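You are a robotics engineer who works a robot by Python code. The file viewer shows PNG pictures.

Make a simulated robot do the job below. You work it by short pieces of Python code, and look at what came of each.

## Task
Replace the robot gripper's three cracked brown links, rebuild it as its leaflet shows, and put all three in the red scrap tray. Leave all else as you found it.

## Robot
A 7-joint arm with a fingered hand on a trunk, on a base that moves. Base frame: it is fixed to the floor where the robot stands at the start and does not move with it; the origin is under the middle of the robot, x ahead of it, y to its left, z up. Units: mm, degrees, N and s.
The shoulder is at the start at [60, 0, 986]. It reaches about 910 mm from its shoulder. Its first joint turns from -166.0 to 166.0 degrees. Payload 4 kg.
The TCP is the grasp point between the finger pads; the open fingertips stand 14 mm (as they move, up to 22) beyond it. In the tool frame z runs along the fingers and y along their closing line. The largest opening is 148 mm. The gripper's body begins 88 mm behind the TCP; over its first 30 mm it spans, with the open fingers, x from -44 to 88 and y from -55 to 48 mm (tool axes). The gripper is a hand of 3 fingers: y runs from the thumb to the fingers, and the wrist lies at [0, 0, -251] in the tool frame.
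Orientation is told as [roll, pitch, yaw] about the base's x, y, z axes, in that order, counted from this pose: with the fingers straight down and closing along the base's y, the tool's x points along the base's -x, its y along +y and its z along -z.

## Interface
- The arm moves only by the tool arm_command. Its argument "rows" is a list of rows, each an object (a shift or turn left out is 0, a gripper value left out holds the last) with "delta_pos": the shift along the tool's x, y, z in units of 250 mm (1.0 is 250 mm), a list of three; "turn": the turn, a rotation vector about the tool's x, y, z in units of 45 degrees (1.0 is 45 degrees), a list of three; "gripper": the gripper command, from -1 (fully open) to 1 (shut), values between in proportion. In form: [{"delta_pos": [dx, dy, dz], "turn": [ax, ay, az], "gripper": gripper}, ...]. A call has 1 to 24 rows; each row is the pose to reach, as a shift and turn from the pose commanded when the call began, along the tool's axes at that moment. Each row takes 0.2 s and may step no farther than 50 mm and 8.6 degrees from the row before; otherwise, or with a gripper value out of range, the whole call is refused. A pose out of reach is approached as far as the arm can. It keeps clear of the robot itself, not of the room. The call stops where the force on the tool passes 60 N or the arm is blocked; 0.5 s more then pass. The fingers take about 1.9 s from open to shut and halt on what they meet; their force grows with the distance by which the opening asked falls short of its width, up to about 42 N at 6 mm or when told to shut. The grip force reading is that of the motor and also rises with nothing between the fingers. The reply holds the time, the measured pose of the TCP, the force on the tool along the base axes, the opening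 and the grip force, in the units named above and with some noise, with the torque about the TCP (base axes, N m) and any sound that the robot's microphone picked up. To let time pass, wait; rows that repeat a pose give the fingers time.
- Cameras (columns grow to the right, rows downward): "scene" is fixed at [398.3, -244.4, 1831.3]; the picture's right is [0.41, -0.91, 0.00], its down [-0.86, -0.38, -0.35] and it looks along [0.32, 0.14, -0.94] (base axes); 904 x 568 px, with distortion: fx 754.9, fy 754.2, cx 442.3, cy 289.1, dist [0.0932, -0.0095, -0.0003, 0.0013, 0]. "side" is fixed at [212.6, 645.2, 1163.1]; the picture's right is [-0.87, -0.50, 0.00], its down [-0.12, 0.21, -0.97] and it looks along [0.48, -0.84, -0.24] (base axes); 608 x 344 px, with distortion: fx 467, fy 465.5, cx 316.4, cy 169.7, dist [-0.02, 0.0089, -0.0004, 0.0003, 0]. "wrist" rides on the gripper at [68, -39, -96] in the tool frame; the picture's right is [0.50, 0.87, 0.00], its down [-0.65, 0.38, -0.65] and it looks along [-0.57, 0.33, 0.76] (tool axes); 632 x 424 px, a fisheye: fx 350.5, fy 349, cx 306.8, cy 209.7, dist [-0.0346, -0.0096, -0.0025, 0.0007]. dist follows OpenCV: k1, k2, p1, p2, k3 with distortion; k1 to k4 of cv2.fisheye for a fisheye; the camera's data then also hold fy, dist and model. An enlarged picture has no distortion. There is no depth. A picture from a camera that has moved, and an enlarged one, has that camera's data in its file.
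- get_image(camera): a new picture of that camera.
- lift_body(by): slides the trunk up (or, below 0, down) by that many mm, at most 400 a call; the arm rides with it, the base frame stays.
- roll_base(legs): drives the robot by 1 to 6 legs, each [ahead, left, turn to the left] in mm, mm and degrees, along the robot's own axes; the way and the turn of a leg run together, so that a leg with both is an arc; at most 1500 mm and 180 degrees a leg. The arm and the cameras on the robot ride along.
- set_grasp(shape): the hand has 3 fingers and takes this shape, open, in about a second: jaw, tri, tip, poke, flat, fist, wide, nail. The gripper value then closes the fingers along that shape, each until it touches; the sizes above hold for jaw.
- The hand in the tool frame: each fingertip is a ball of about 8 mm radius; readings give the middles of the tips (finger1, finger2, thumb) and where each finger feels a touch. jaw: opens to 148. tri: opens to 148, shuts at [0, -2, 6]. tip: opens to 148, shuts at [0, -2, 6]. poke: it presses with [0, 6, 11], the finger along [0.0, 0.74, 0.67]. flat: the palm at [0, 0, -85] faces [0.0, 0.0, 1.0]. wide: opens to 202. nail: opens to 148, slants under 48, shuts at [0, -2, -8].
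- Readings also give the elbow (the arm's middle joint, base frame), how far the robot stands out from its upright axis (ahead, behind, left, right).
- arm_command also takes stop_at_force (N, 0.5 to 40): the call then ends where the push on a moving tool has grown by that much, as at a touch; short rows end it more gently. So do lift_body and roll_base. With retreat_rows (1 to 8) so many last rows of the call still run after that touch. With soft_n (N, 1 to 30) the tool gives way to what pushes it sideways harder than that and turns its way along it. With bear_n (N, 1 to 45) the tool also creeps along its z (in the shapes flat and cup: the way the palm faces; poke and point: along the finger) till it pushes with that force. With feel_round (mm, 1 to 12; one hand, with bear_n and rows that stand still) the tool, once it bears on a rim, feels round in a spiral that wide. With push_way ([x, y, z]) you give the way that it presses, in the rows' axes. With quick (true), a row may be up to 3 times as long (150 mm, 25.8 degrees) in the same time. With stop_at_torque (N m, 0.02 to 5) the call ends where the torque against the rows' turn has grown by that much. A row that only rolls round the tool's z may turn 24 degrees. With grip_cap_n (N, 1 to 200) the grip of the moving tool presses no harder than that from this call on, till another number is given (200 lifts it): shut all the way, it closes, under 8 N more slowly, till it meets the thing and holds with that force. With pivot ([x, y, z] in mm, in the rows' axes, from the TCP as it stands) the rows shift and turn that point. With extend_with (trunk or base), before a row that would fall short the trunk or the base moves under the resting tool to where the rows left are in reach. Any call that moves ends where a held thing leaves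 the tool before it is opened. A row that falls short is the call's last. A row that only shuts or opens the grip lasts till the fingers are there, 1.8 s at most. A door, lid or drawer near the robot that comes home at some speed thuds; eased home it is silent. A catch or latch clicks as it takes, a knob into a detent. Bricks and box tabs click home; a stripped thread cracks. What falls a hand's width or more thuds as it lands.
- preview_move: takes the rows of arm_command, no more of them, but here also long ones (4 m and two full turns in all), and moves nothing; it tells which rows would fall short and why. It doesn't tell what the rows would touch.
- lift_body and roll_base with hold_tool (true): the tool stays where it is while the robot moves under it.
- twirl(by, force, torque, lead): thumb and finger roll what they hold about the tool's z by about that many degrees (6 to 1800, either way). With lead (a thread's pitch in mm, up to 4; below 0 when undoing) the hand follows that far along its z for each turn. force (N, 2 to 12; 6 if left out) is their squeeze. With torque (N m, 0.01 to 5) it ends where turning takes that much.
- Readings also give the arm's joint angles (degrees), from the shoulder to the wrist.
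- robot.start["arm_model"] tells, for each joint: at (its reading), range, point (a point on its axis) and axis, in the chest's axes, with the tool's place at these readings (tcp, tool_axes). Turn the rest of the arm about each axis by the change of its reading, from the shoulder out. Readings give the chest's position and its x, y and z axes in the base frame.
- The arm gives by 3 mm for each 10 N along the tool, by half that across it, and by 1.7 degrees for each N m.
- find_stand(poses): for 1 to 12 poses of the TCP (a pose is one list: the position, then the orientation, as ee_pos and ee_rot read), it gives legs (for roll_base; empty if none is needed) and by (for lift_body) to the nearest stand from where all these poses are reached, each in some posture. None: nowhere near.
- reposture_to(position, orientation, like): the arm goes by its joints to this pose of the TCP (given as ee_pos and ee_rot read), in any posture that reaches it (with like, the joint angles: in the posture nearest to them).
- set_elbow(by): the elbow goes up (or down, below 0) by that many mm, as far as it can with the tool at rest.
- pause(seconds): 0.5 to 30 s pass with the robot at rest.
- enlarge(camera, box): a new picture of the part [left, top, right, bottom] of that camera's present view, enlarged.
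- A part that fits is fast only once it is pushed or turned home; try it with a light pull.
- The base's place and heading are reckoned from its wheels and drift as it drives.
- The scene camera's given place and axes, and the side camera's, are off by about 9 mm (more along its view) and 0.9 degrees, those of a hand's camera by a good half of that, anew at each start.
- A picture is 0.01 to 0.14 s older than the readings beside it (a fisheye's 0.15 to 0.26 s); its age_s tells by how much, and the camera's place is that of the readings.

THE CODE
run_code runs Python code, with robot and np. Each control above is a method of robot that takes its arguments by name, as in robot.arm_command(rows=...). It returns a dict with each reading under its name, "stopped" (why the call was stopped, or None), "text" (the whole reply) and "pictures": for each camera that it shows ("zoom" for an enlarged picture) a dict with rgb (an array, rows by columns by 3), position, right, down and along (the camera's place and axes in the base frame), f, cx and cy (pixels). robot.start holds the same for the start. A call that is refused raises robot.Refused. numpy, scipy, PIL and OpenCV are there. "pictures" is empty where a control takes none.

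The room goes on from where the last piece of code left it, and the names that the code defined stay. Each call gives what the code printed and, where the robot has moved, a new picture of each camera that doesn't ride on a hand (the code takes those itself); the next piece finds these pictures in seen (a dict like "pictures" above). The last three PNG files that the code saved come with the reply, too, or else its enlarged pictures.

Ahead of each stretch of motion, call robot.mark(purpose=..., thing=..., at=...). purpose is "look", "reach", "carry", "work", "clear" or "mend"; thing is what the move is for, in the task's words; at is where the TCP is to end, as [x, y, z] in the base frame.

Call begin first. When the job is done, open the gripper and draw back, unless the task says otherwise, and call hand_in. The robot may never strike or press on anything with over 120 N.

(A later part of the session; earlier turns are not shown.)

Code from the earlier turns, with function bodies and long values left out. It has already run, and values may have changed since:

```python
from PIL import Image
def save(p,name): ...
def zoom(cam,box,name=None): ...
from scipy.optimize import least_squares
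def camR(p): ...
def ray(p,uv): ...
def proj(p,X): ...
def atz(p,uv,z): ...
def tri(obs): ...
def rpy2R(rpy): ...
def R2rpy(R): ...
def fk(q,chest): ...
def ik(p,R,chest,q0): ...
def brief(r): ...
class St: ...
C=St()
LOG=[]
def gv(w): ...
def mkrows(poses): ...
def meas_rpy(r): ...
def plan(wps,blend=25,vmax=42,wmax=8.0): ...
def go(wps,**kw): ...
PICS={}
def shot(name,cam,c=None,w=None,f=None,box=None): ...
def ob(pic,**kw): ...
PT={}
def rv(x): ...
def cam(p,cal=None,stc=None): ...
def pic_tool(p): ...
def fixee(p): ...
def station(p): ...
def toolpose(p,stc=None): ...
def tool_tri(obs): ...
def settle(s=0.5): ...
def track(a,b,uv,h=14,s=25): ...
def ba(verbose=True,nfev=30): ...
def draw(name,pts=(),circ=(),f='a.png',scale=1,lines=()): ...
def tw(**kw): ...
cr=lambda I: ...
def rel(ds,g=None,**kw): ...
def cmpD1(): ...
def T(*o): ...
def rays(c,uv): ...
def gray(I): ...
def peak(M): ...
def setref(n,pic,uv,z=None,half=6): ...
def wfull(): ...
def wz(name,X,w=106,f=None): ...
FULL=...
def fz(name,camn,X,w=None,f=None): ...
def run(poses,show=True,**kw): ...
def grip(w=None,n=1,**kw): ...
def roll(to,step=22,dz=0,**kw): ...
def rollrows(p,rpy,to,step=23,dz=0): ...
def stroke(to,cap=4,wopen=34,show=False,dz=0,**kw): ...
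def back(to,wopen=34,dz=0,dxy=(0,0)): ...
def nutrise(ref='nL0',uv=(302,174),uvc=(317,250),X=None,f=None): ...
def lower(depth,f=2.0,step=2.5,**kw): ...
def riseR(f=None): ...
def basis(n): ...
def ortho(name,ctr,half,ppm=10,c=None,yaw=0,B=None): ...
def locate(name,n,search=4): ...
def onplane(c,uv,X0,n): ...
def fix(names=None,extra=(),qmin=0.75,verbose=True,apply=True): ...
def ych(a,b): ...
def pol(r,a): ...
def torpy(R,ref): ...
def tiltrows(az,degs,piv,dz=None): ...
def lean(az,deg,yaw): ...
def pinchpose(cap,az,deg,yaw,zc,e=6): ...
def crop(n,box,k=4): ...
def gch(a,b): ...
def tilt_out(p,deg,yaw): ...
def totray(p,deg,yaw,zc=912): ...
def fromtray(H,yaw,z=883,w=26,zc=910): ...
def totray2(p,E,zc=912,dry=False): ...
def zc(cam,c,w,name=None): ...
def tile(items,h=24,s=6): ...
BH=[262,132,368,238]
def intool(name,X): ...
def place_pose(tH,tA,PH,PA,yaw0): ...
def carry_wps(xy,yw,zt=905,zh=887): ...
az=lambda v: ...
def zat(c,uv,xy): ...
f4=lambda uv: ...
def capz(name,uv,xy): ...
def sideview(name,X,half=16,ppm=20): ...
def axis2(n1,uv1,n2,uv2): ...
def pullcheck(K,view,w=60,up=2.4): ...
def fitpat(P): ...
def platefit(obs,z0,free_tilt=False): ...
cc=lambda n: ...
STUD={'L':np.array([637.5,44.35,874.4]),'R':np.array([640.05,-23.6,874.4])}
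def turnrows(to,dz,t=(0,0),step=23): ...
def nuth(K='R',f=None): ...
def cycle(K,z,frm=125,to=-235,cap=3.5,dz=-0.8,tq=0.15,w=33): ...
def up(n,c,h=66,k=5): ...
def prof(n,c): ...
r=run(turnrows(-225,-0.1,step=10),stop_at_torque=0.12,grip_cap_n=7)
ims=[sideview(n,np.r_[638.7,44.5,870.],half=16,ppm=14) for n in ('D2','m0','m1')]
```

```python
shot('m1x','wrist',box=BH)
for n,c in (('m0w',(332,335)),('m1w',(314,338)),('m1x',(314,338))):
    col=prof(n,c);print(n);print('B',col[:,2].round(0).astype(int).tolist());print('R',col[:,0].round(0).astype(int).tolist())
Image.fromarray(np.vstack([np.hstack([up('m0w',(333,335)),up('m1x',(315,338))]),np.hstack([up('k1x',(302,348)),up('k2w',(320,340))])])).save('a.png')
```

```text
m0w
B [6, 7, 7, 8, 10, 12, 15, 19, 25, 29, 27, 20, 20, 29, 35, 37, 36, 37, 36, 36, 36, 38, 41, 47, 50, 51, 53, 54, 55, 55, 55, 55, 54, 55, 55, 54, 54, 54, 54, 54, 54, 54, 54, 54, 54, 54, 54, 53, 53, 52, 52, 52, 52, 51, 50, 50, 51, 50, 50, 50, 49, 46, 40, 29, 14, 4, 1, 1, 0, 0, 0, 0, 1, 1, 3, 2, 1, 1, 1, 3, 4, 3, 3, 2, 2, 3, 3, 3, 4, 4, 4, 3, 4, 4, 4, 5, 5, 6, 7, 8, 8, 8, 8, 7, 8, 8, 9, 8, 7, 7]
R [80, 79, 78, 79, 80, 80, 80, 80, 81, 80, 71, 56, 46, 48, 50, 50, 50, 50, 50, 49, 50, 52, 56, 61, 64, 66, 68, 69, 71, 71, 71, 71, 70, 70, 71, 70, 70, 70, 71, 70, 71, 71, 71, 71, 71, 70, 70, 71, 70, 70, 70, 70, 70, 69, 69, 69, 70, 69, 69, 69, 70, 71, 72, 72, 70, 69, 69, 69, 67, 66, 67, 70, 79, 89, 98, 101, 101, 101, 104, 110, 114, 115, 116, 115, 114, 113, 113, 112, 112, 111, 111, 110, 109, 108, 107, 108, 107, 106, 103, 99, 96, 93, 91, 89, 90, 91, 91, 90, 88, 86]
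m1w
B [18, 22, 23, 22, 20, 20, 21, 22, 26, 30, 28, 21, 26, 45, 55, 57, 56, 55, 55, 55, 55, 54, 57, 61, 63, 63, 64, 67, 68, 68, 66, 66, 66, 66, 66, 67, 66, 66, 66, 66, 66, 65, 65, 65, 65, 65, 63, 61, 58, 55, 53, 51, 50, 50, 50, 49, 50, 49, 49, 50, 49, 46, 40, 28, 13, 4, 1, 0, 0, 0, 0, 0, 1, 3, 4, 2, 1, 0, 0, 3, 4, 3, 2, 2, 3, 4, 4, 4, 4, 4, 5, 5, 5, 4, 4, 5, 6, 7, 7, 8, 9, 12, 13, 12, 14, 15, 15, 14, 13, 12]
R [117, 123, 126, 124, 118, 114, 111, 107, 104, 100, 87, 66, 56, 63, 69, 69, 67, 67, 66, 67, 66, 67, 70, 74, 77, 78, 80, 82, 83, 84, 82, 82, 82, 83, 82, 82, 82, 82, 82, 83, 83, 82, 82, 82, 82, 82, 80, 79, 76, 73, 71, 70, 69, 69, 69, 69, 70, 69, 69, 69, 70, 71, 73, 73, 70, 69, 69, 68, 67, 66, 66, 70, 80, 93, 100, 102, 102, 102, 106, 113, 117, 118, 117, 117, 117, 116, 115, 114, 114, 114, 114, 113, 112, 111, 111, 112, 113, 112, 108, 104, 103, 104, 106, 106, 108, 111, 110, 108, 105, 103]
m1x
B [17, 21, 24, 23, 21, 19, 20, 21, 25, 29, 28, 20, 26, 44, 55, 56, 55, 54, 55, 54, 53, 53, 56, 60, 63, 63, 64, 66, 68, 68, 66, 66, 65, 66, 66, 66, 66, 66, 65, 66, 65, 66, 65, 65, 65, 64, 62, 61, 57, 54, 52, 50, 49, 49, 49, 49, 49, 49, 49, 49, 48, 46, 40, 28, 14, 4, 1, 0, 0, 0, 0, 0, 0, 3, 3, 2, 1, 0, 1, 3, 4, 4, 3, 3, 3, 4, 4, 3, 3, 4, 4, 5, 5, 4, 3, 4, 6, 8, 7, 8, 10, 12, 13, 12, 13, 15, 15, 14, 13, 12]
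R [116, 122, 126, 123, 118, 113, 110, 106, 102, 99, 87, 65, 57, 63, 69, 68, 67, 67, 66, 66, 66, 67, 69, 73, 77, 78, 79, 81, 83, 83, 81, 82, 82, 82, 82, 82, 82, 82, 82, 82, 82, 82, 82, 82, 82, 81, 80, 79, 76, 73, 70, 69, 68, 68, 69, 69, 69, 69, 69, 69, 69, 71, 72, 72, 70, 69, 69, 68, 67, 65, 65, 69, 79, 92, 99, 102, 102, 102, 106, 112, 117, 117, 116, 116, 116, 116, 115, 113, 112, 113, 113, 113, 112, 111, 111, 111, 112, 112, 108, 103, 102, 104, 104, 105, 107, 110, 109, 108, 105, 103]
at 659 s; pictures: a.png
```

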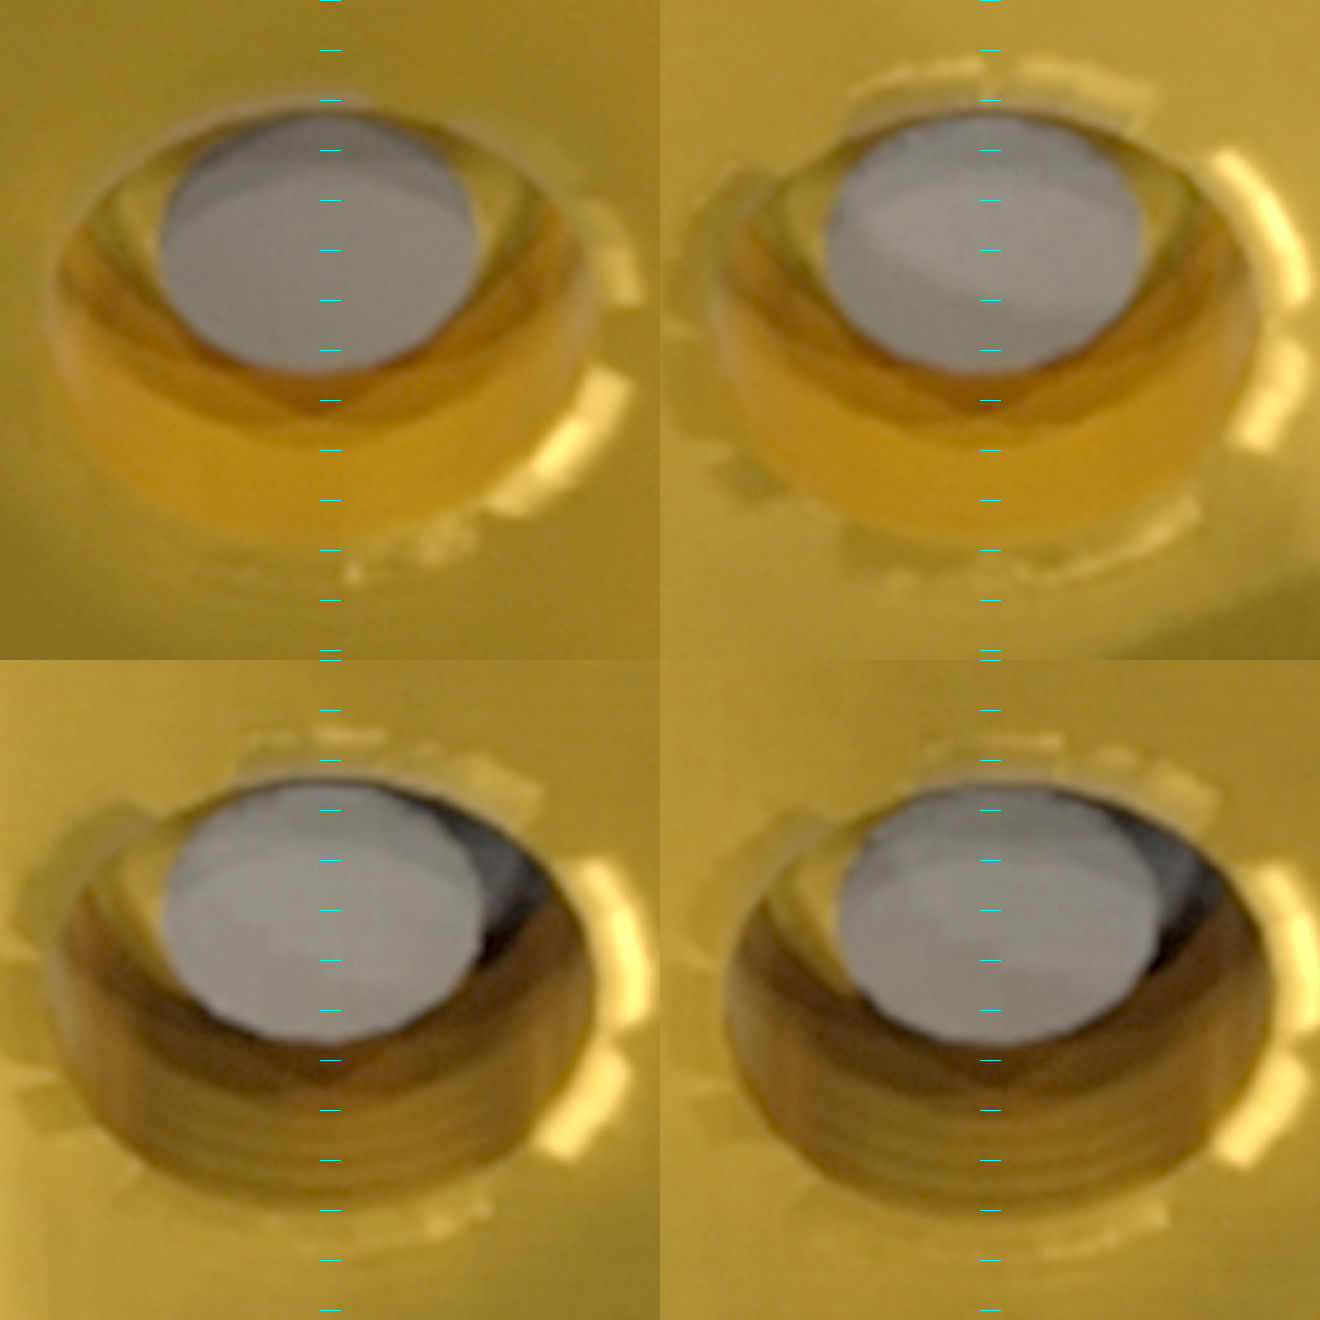

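```python
fz('sv_S','scene',np.array([790,295,850.]),w=100,f='a.png')
fz('sv_s','side',np.array([790,295,845.]),w=101,f='b.png')
c=cam(FULL['scene'])
print(atz(c,(283,150),824), atz(c,(541,245),824))
print([(k,PT[k].round(0)) for k in PT if k.startswith('lf')])
save(PICS['S1'],'c.png')
```

```text
[857.13 227.7  824.  ] [ 874.86 -192.42  824.  ]
[('lf0', array([889., -32., 869.])), ('lf1', array([ 892., -133.,  867.])), ('lf2', array([ 910., -103.,  901.])), ('lf3', array([ 913., -151.,  902.])), ('lf4', array([879., -29., 851.])), ('lf5', array([905.,  29., 901.])), ('lf6', array([881.,  61., 862.])), ('lf7', array([882.,  79., 863.])), ('lf8', array([931., -28., 942.])), ('lf9', array([ 934., -137.,  940.])), ('lf10', array([951., -68., 974.])), ('lf11', array([937.,  61., 958.]))]
at 659 s; pictures: a.png, b.png, c.png
```

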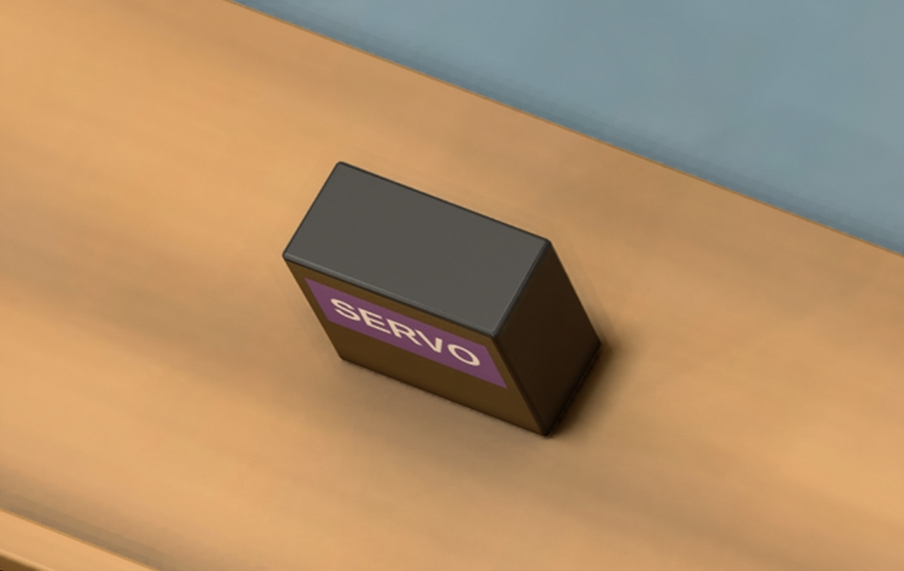

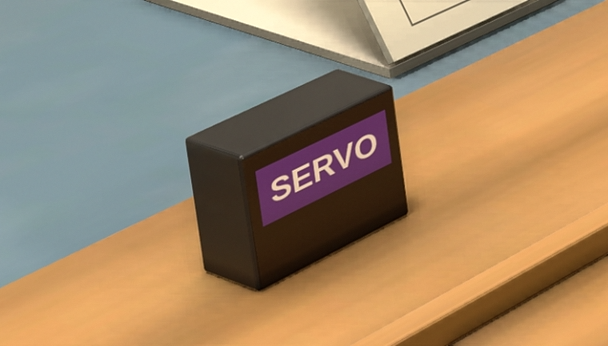

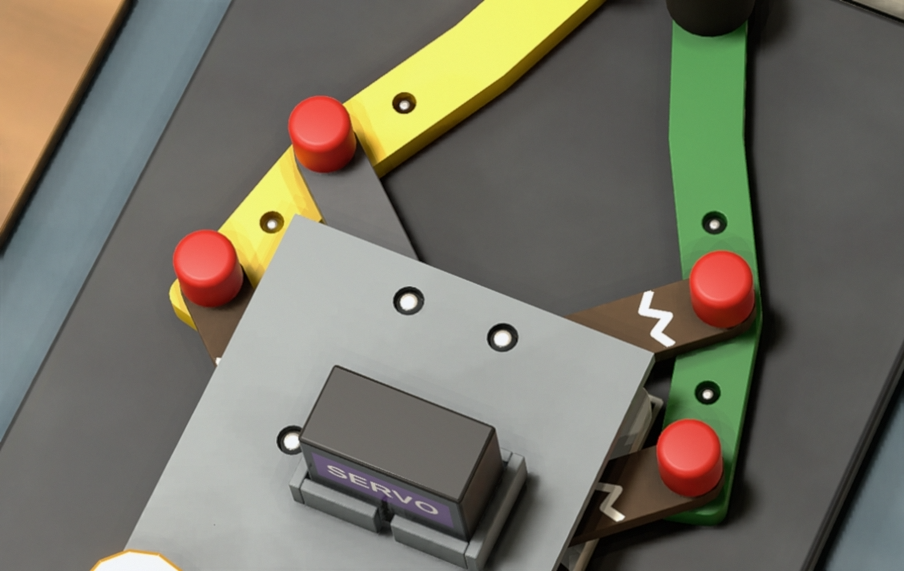

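```python
Sv={'FL':((340,161),(186,138)),'FR':((550,240),(337,69)),'RR':((497,336),(392,85)),'RL':((283,257),(241,156))}
SV={}
for k,(a_,b_) in Sv.items():
    X,e=T('sv_S',a_,'sv_s',b_);SV[k]=X;print(k,X,e)
ctr=np.mean(list(SV.values()),0);dl=SV['FL']-SV['FR']+SV['RL']-SV['RR'];print(ctr,az(dl)-90,np.linalg.norm(dl)/2,np.linalg.norm(SV['FL']-SV['RL']))
print(T('sv_S',(546,436),'sv_s',(408,213)))
fz('S30','scene',np.array([690,0,872.]),w=100,f='a.png')
fz('D30','side',np.array([693,3,872.]),w=101,f='b.png')
```

```text
FL [797.94 317.39 861.65] [0.05, 0.05]
FR [799.44 278.54 861.61] [0.04, 0.04]
RR [780.38 277.34 861.63] [0.16, 0.16]
RL [778.53 316.54 861.83] [0.25, 0.25]
[789.07 297.45 861.68] 2.4555480123504054 39.065809332728406 19.42276635615661
(array([780.06, 277.8 , 828.57]), [0.05, 0.05])
at 659 s; pictures: a.png, b.png
```

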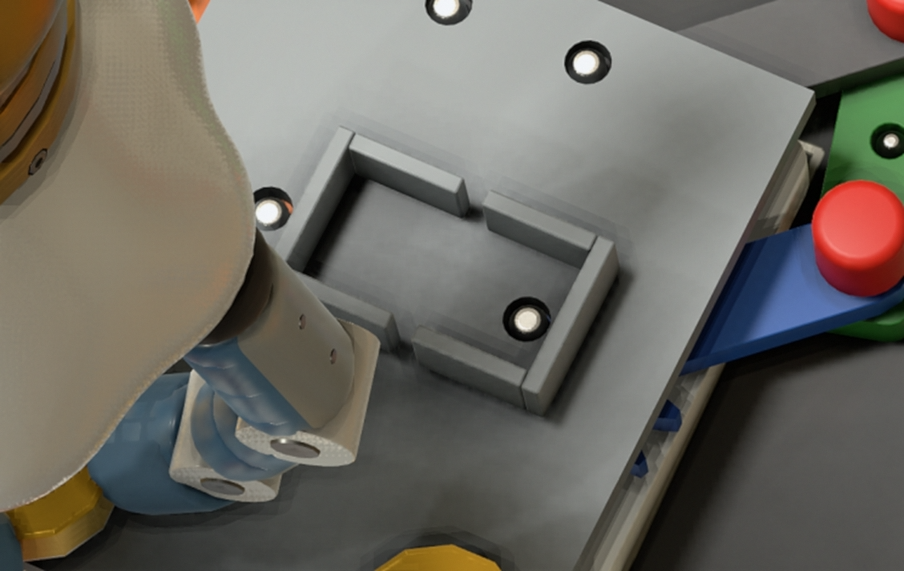

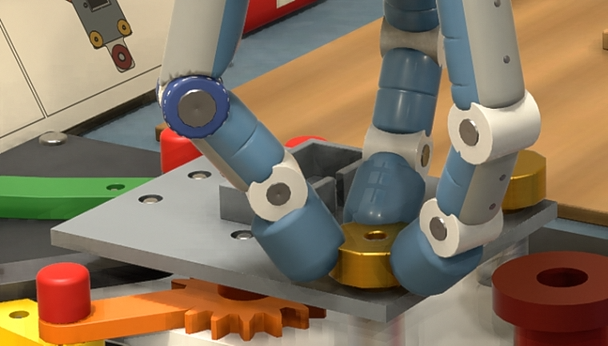

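```python
ys=2.45;SG=ctr+rv([0,0,ys])@np.array([0,6.5,-4.3]);print(SG)
robot.mark(purpose='clear',thing='left nut',at=[639.1,44.7,910.])
r=run([(C.p.copy(),C.rpy.copy(),gv(34))],grip_cap_n=4)
shot('m2w','wrist',box=BH)
robot.mark(purpose='reach',thing='servo',at=[float(v) for v in SG])
p0=C.p.copy()
r=go([dict(p=[p0[0],p0[1],912],yaw=-220,v=18,b=14),dict(p=[SG[0]-8,SG[1]-14,908],yaw=ys-180,w=46,v=42,b=22),dict(p=[SG[0],SG[1],884],yaw=ys-180,w=46,v=14)],wmax=8.4)
settle()
PICS['svh']=wfull();save(PICS['svh'],'b.png')
fz('S31','scene',np.array([680,10,862.]),w=150,f='c.png')
fz('t2','side',np.array([790,297,860.]),w=101,f='a.png')
```

```text
[788.79 303.95 857.38]
t 660.0 cmd [639.1  44.7 878.8] [   0.    0. -225.] res [-1.4 -0.3 -0.8] [-0.3 -0.1  0.1] F [0.6, -0.4, 0.0] M [0.0, 0.02, -0.03] w 34.4 gf 0.0 stop None
    {'mean force': [0.54, 0.16, 0.38], 'fingertips': [[21.1, 11.4, 5.9], [-21.9, 12.3, 6.5], [0.3, -24.8, 5.9]], 'joint angles': [9.8, 12.0, 34.0, 120.2, -8.5, 49.9, 164.0]}
t 662.8 cmd [788.79 303.95 884.  ] [   0.      0.   -177.55] res [-1.39 -0.55 -0.3 ] [ 0.    0.   -0.05] F [-0.4, 0.3, -0.3] M [-0.01, 0.01, 0.03] w 46.0 gf 0.1 stop None
    {'fingertips': [[27.0, 15.3, 6.0], [-26.8, 14.7, 7.1], [0.2, -30.9, 5.9]], 'joint angles': [-27.0, 60.0, 35.2, 40.5, -30.0, 85.3, 136.5]}
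pause: pos [787.6, 303.5, 883.9] [-0.1, 0.1, -177.6] res [-1.19 -0.45 -0.1 ] F [0.1, -0.1, 0.0] M [-0.02, -0.02, -0.03] w 46.0 0.1 [[27.0, 15.3, 6.0], [-26.8, 14.7, 7.1], [0.2, -30.9, 5.9]]
at 663 s; pictures: scene, side, b.png, c.png, a.png
```

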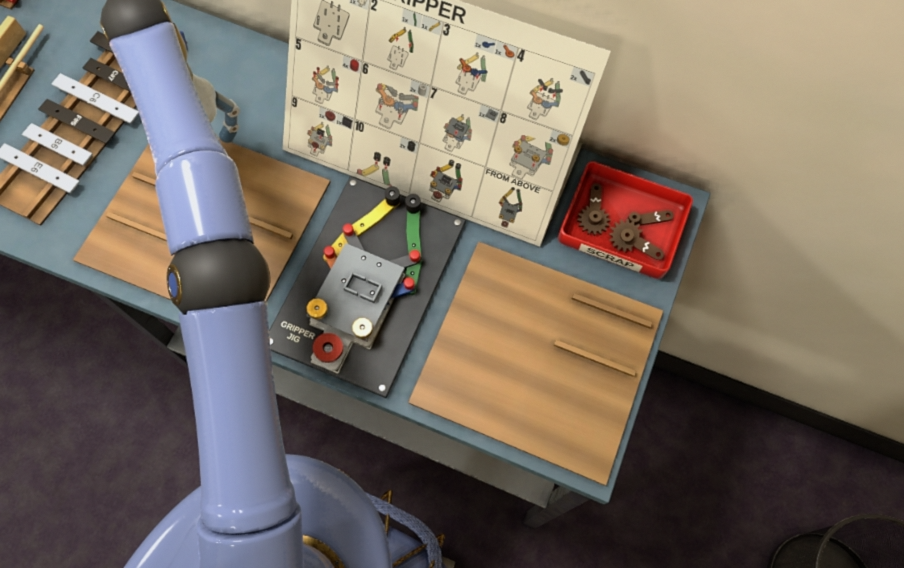

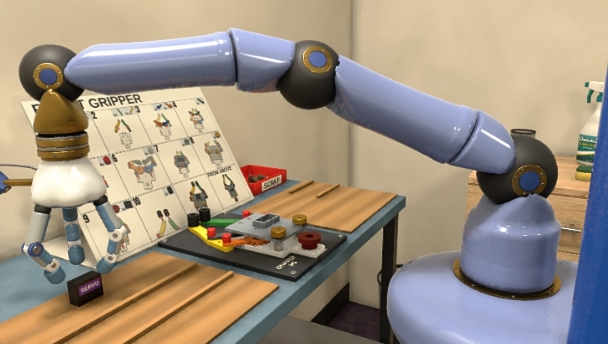

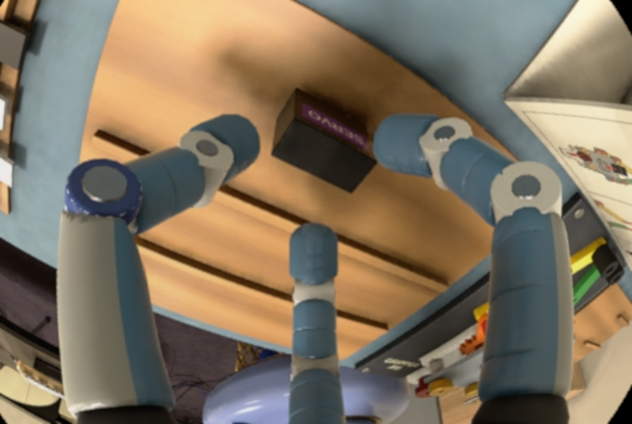

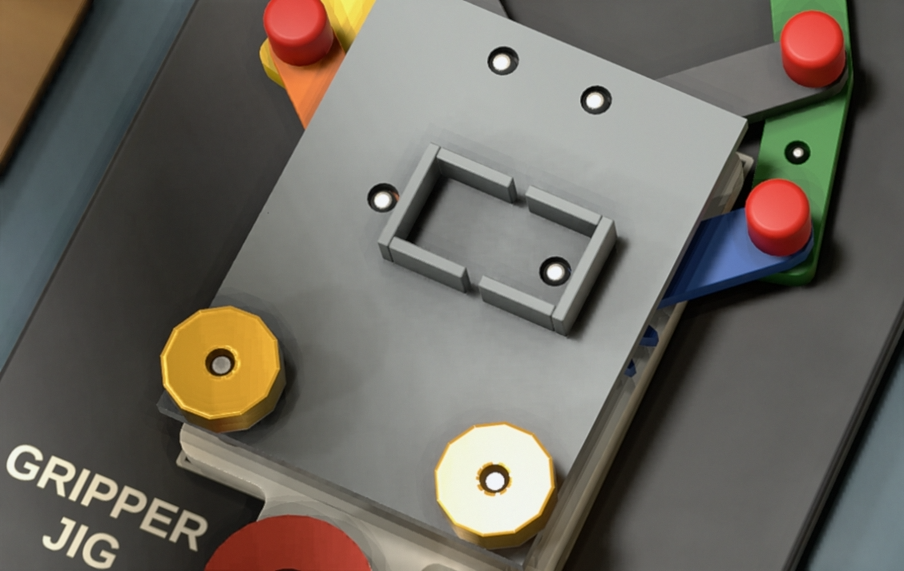

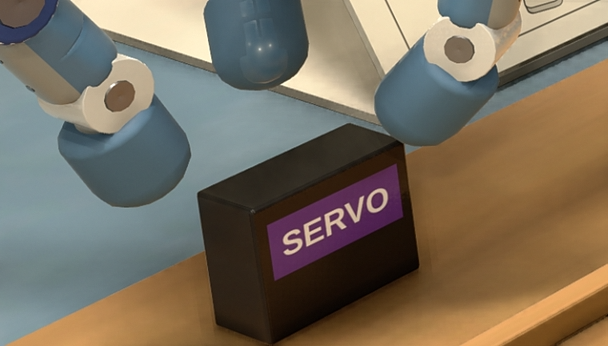

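```python
a,R=fix(apply=False)
wz('svz',ctr,w=140)
draw('svz',lines=[[SV[k] for k in ('FL','FR','RR','RL','FL')]],f='a.png')
fz('S32','scene',np.array([693,3,872.]),w=75,f='b.png')
fz('D32','side',np.array([693,3,872.]),w=70,f='c.png')
```

```text
fix [788.41 302.3  885.1 ] [  -0.16    0.11 -177.56] sd [0.93 1.03 0.65] cmd [788.79 303.95 884.  ] [   0.      0.   -177.55] corr [ 0.6  -0.61  0.25 -0.01  0.    0.02]
    [('txtG', 0.97, 0.0), ('txtR', 0.92, 0.1), ('txtJ', 0.96, 0.0)]
at 663 s; pictures: a.png, b.png, c.png
```

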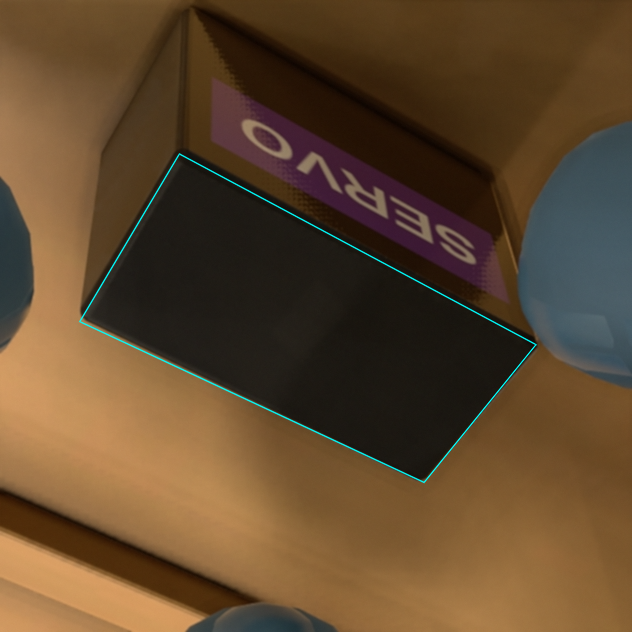

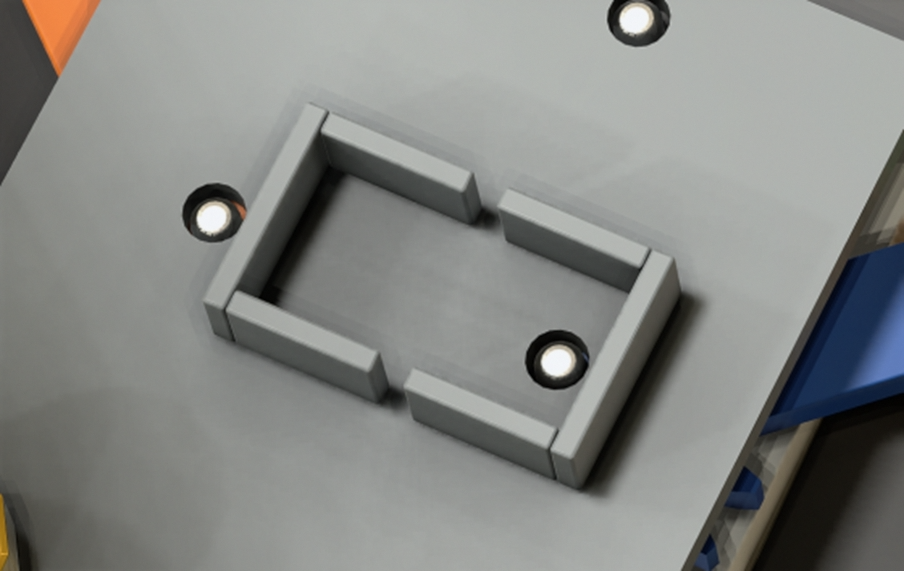

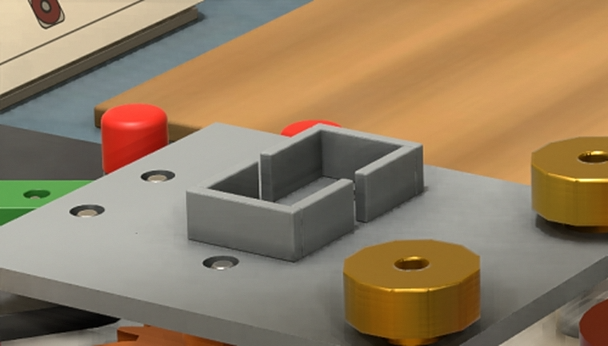

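```python
CR={}
for k,(a_,b_) in {'FL':((307,102),(187,190)),'FR':((673,259),(321,125)),'RR':((574,461),(423,146)),'RL':((203,302),(295,209))}.items():
    X,e=T('S32',a_,'D32',b_);CR[k]=X;print(k,X,e)
cc_=np.mean(list(CR.values()),0);dl=CR['FL']-CR['FR']+CR['RL']-CR['RR'];print(cc_,az(dl)-90,np.linalg.norm(dl)/2,np.linalg.norm(CR['FL']-CR['RL']))
CI={k:atz(cam('S32'),uv,cc_[2]) for k,uv in {'FL':(321,133),'FR':(639,267),'RR':(558,430),'RL':(236,291)}.items()}
ci=np.mean(list(CI.values()),0);dl=CI['FL']-CI['FR']+CI['RL']-CI['RR'];print(ci,az(dl)-90,np.linalg.norm(dl)/2,np.linalg.norm(CI['FL']-CI['RL']))
d=SG-a
r=go([dict(p=[C.p[0]+d[0],C.p[1]+d[1]-0.3,C.p[2]+d[2]+0.3],v=9)],stop_at_force=3)
if not r['stopped']: r=grip(n=1,grip_cap_n=4)
shot('sh','wrist',box=[242,112,392,262],f='a.png')
fz('t2','side',np.array([790,297,850.]),w=101,f='b.png')
```

```text
FL [705.66  27.14 873.46] [0.01, 0.01]
FR [705.86 -19.33 873.13] [0.09, 0.09]
RR [679.62 -19.81 872.84] [0.16, 0.16]
RL [678.84  26.57 874.14] [0.14, 0.14]
[692.49   3.64 873.39] 0.5998344993031566 46.436264102415464 26.83442458507582
[692.47   3.72 873.39] 0.4543381048903825 40.444700090937026 21.247363158001804
t 664.9 cmd [789.17 305.29 856.58] [   0.      0.   -177.55] res [-1.07  0.11  0.52] [ 0.    0.1  -0.05] F [-0.2, -0.1, 0.1] M [-0.04, -0.02, 0.0] w 46.0 gf 0.0 stop None
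    {'fingertips': [[27.0, 15.3, 6.0], [-26.8, 14.7, 7.1], [0.2, -30.9, 5.9]], 'joint angles': [-26.6, 61.0, 34.5, 43.5, -30.0, 81.6, 137.2]}
t 666.4 cmd [789.17 305.29 856.58] [   0.      0.   -177.55] res [-0.97  0.31  0.42] [-0.1   0.1  -0.05] F [-0.2, 0.5, 0.2] M [-0.03, 0.0, 0.02] w 22.4 gf 3.0 stop None
    {'mean force': [0.13, 0.06, 0.18], 'fingertips': [[17.8, 9.2, 6.1], [-15.1, 7.9, 6.9], [0.6, -18.7, 6.0]], 'touch': [[10.6, 10.6, 6.0], [-8.9, 8.2, 5.9], [0.1, -13.1, 5.4]], 'joint angles': [-26.6, 61.0, 34.5, 43.4, -30.0, 81.5, 137.2]}
at 666 s; pictures: scene, side, a.png, b.png
```

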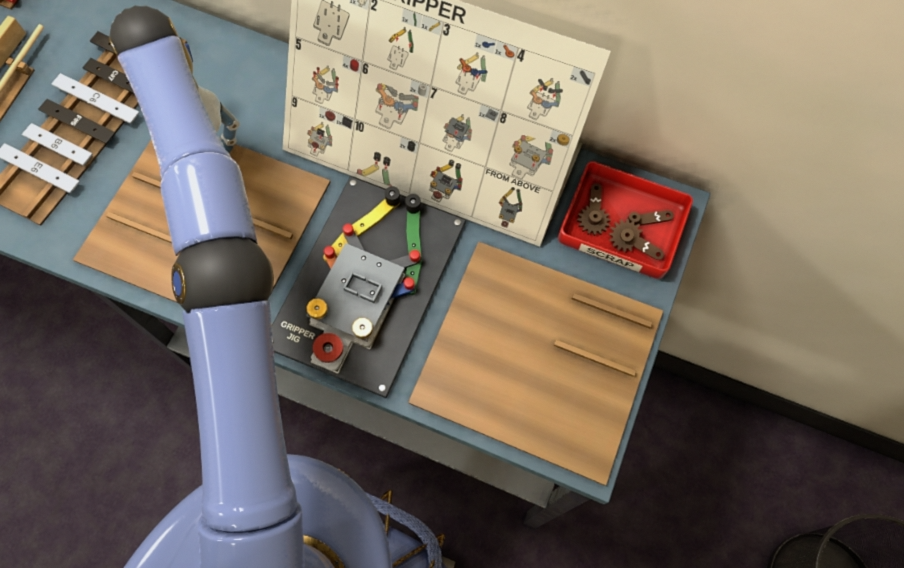

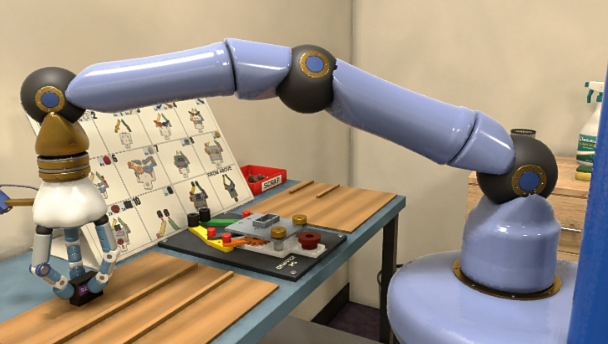

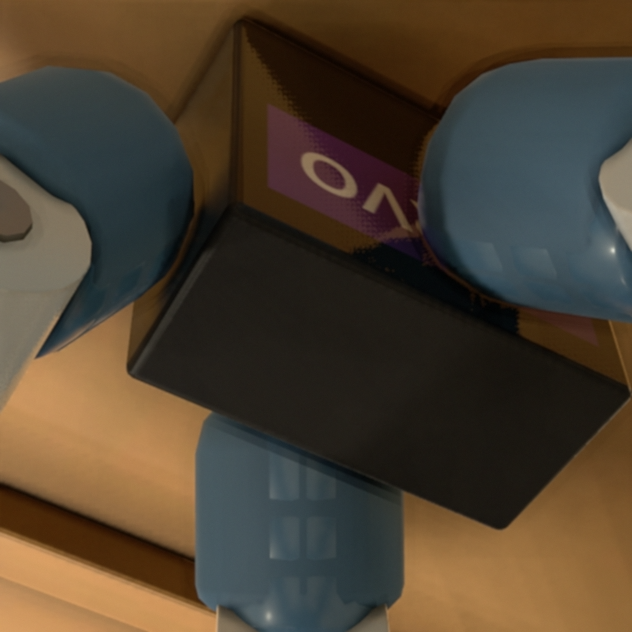

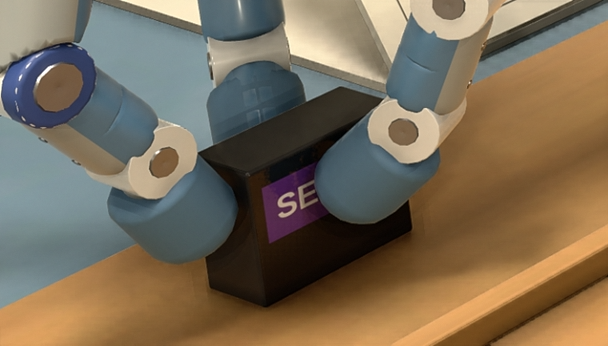

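```python
yc=0.55;CG=np.r_[ci[:2],896.5]+rv([0,0,yc])@np.array([0,6.8,-4.3]);print(CG)
robot.mark(purpose='carry',thing='servo',at=[float(v) for v in CG])
p0=C.p.copy()
r=go([dict(p=[p0[0]-2,p0[1]-4,922],v=22,b=38),dict(p=[CG[0],CG[1],922],yaw=yc-180,v=38,b=13),dict(p=[CG[0],CG[1],906.5],v=8)])
settle()
a,R=fix(apply=False)
shot('sh2','wrist',box=[235,75,415,255],f='a.png')
fz('t2','side',np.array([693,3,882.]),w=70,f='b.png')
fz('t3','scene',np.array([693,3,882.]),w=75,f='c.png')
```

```text
[692.4   10.52 892.2 ]
t 670.5 cmd [692.4   10.52 906.5 ] [   0.      0.   -179.45] res [ 0.6   0.78 -1.7 ] [-0.3   0.3   0.05] F [0.7, -0.9, -0.3] M [0.0, -0.03, 0.0] w 23.6 gf 4.4 stop None
    {'fingertips': [[16.9, 9.4, 5.0], [-15.1, 7.9, 6.9], [-0.1, -18.7, 4.6]], 'touch': [[10.7, 9.1, 5.5], [-8.4, 7.7, 6.2], [0.2, -13.1, 5.4]], 'joint angles': [24.0, 18.7, 45.2, 109.4, -15.4, 57.9, 117.3]}
pause: pos [693.2, 11.4, 904.4] [-0.3, 0.3, -179.4] res [ 0.8   0.88 -2.1 ] F [0.0, 0.5, -0.3] M [0.0, 0.01, 0.02] w 23.6 4.1 [[16.9, 9.4, 5.0], [-15.1, 7.9, 6.9], [-0.1, -18.7, 4.6]]
fix [693.03  11.59 905.19] [  -0.29    0.29 -179.41] sd [1.2 1.2 1.2] cmd [692.4   10.52 906.5 ] [   0.      0.   -179.45] corr [0. 0. 0. 0. 0. 0.]
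    []
at 671 s; pictures: scene, side, a.png, b.png, c.png
```

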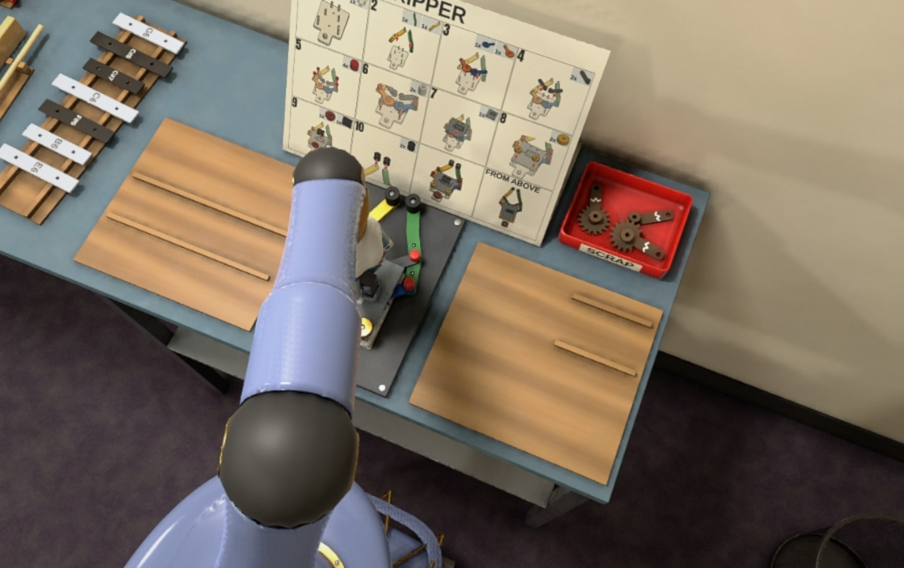

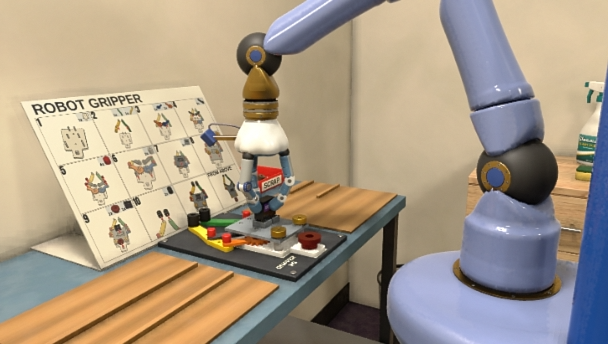

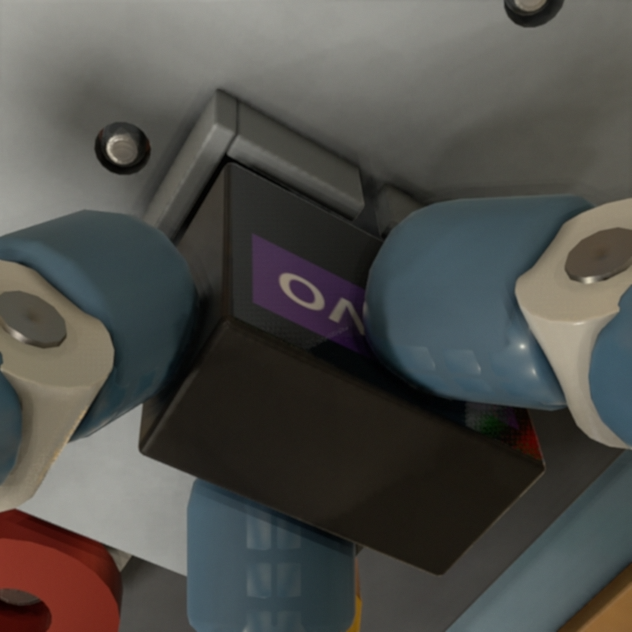

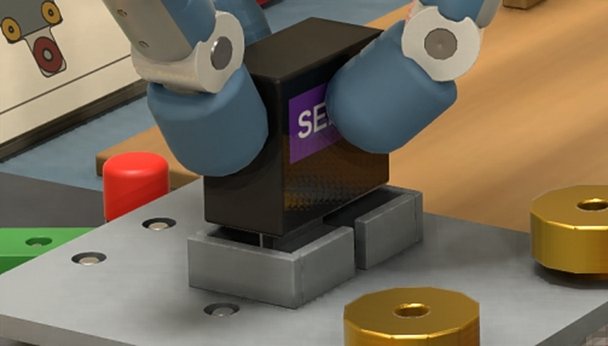

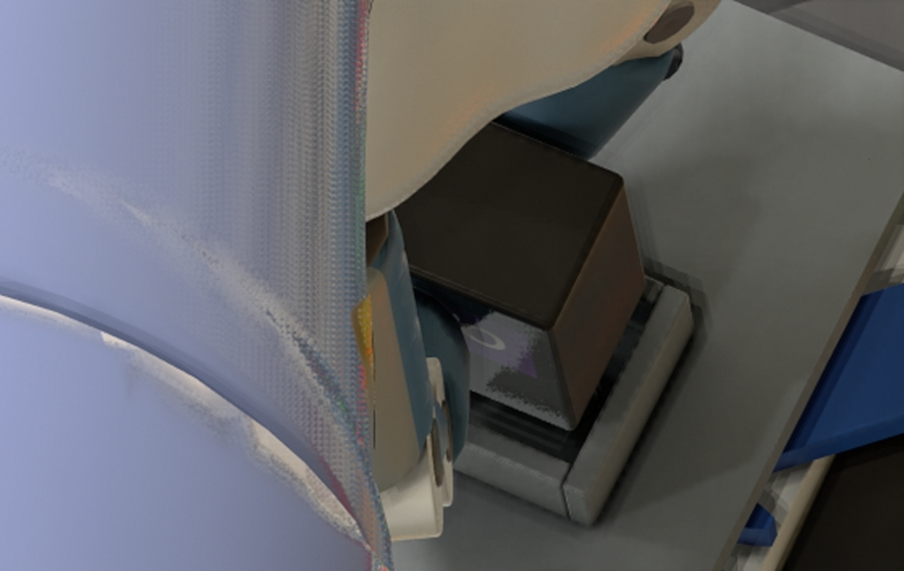

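```python
CN={'FL':(1,1),'FR':(1,-1),'RR':(-1,-1),'RL':(-1,1)}
def boxfit(obs,wobs,x0,wn='sh2'):
    st=PICS[wn]['st']
    def f(x):
        R=rv(x[3:6]);res=[];cams={}
        for nm in set(o[0] for o in obs): cams[nm]=cam(nm,None,{st:np.r_[x[6:9],0,0,0]}) if nm==wn else cam(nm)
        for nm,k,top,uv in obs:
            X=x[:3]+R@np.array([CN[k][0]*x[9]/2,CN[k][1]*x[10]/2,top*x[11]]);o,d=ray(cams[nm],uv);res+=list(np.cross(d,X-o)/0.15)
        for X,uv in wobs:
            o,d=ray(cams[wn],uv);res+=list(np.cross(d,X-o)/0.15)
        return np.r_[res,x[6:9]/1.5,(x[9:12]-[19.5,39.5,33.5])/0.2]
    so=least_squares(f,np.r_[x0,0,0,0,0,0,0,19.5,39.5,33.5],loss='soft_l1');return so.x,np.abs(so.fun).max()*0.15
obs=[('t2','FL',0,(205,221)),('t2','RL',0,(281,237)),('t2','RR',0,(389,181)),('t2','RL',1,(281,83)),('t2','FR',1,(311,16)),('t2','RR',1,(384,29)),
('t3','FR',1,(623,176)),('t3','RR',1,(551,333)),('t3','RR',0,(572,431)),('t3','FR',0,(646,280)),
('sh2','FL',1,(231,317)),('sh2','RL',1,(139,450)),('sh2','RR',1,(442,574)),('sh2','FR',1,(544,466)),('sh2','FL',0,(229,161))]
gLp=atz(cam('S32'),(212,217),861.7);print(gLp)
CRm={k:np.r_[cc_[:2],873.0]+rv([0,0,0.55])@np.array([CN[k][0]*13.2,CN[k][1]*23.2,0]) for k in CN}
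wobs=[(gLp,(122,151)),(CRm['FL'],(218,122)),(CRm['FL']-[0,0,10.3],(219,89))]
x,e=boxfit(obs,wobs,[692,3,877]);print(x.round(2),e)
x1,e=boxfit([o for o in obs if o[0]!='sh2']+obs[-1:],wobs,[692,3,877]);print(x1.round(2),e)
print('cradle',ci,cc_)
for nm,fn in (('t2','b.png'),('t3','c.png')):
    R=rv(x[3:6]);B=[x[:3]+R@np.array([CN[k][0]*x[9]/2,CN[k][1]*x[10]/2,0]) for k in ('FL','FR','RR','RL','FL')]
    draw(nm,lines=[B,[CRm[k] for k in ('FL','FR','RR','RL','FL')]],f=fn,scale=2 if nm=='t2' else 1)
```

```text
[692.1   33.91 861.7 ]
[694.41   4.25 876.28   0.39  -0.89   1.55   0.32   0.43   1.93  19.41  39.4   33.31] 0.85743980381136
[694.41   4.29 876.28   0.42  -1.     1.71  -0.42   0.07   0.01  19.44  39.5   33.32] 0.8961993515311519
cradle [692.47   3.72 873.39] [692.49   3.64 873.39]
at 671 s; pictures: b.png, c.png
```

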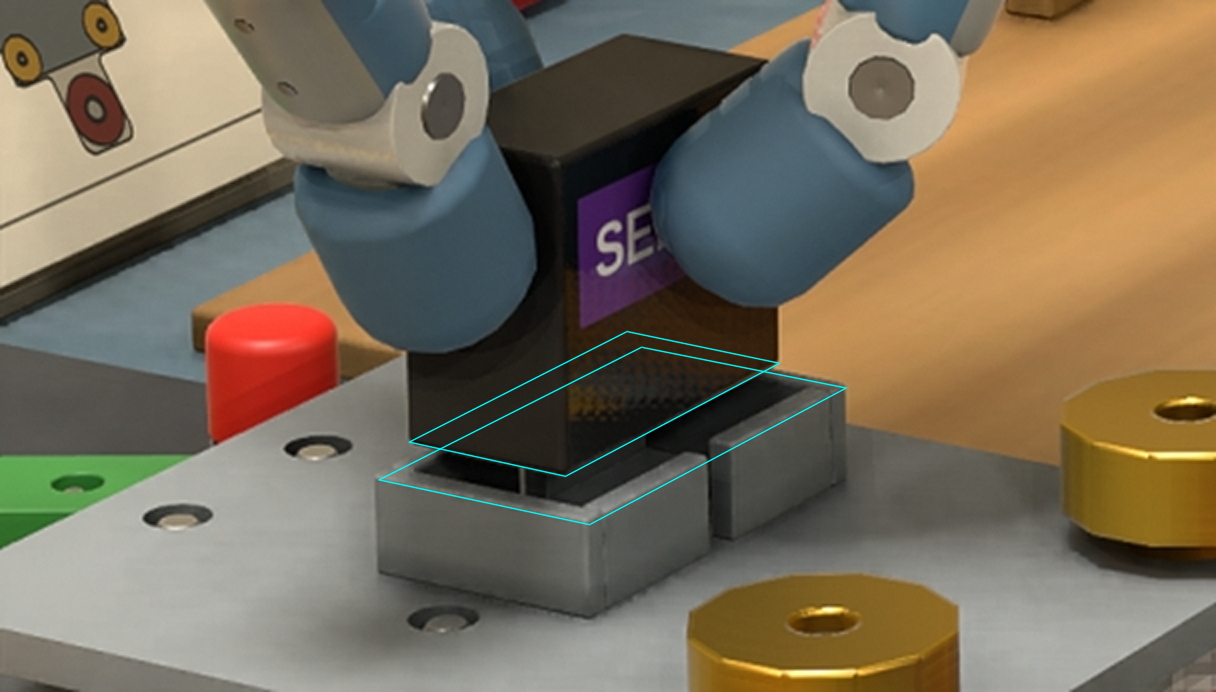

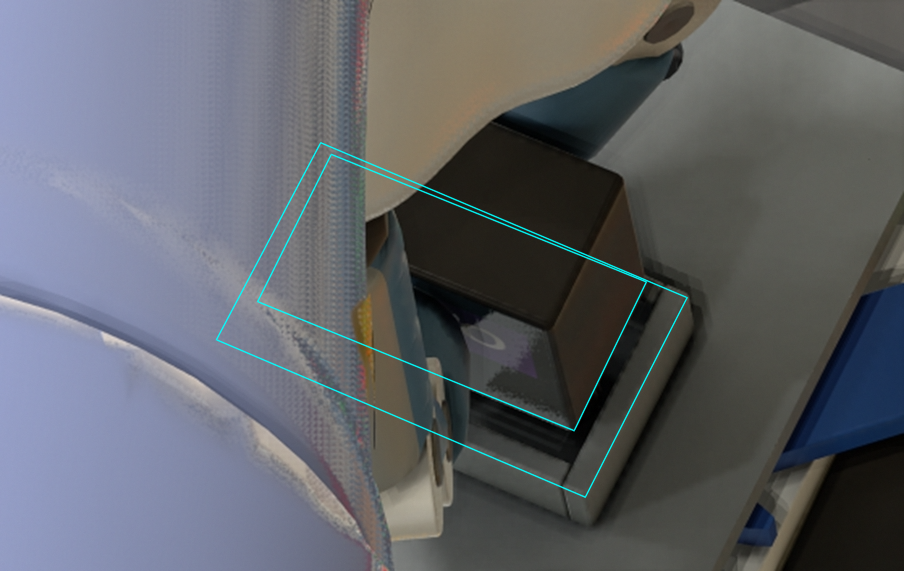

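```python
b0=np.array([694.41,4.27,876.3]);dR=rv([0,0,0.55])@rv([0.4,-0.95,1.6]).T
pa=C.p+[0.7,1.0,-1.0]   # where the hand really stands
Rn=dR@rpy2R(C.rpy);rn=R2rpy(Rn);rn[2]+=360*round((C.rpy[2]-rn[2])/360)
pn=np.array([692.48,3.68,876.3])+dR@(pa-b0)-[0.7,1.0,-1.0];print(C.p,pn,rn)
r=go([dict(p=pn+[0,0,-1.2],rpy=rn,v=1.5,b=0.5),dict(p=pn+[0,0,-12.8],rpy=rn,v=2.5)],stop_at_force=2.5)
shot('sh2','wrist',box=[235,75,415,255],f='a.png')
fz('t2','side',np.array([693,3,882.]),w=70,f='b.png')
fz('t3','scene',np.array([693,3,882.]),w=75,f='c.png')
```

```text
[692.4   10.52 906.5 ] [691.09  10.15 906.46] [   0.4    -0.95 -180.5 ]
t 672.9 cmd [691.09  10.15 893.66] [   0.4    -0.95 -180.5 ] res [ 0.71  1.65 -1.46] [-0.2   0.15  0.3 ] F [-0.8, 0.7, 1.6] M [0.04, -0.05, 0.0] w 23.7 gf 2.8 stop None
    {'fingertips': [[16.8, 9.7, 6.4], [-15.2, 10.0, 5.9], [-0.1, -18.7, 4.6]], 'touch': [[10.7, 10.0, 6.1], [-8.9, 7.9, 5.9], [0.0, -13.3, 4.4]], 'joint angles': [22.7, 20.3, 44.0, 109.8, -16.6, 57.2, 119.1]}
at 673 s; pictures: scene, side, a.png, b.png, c.png
```

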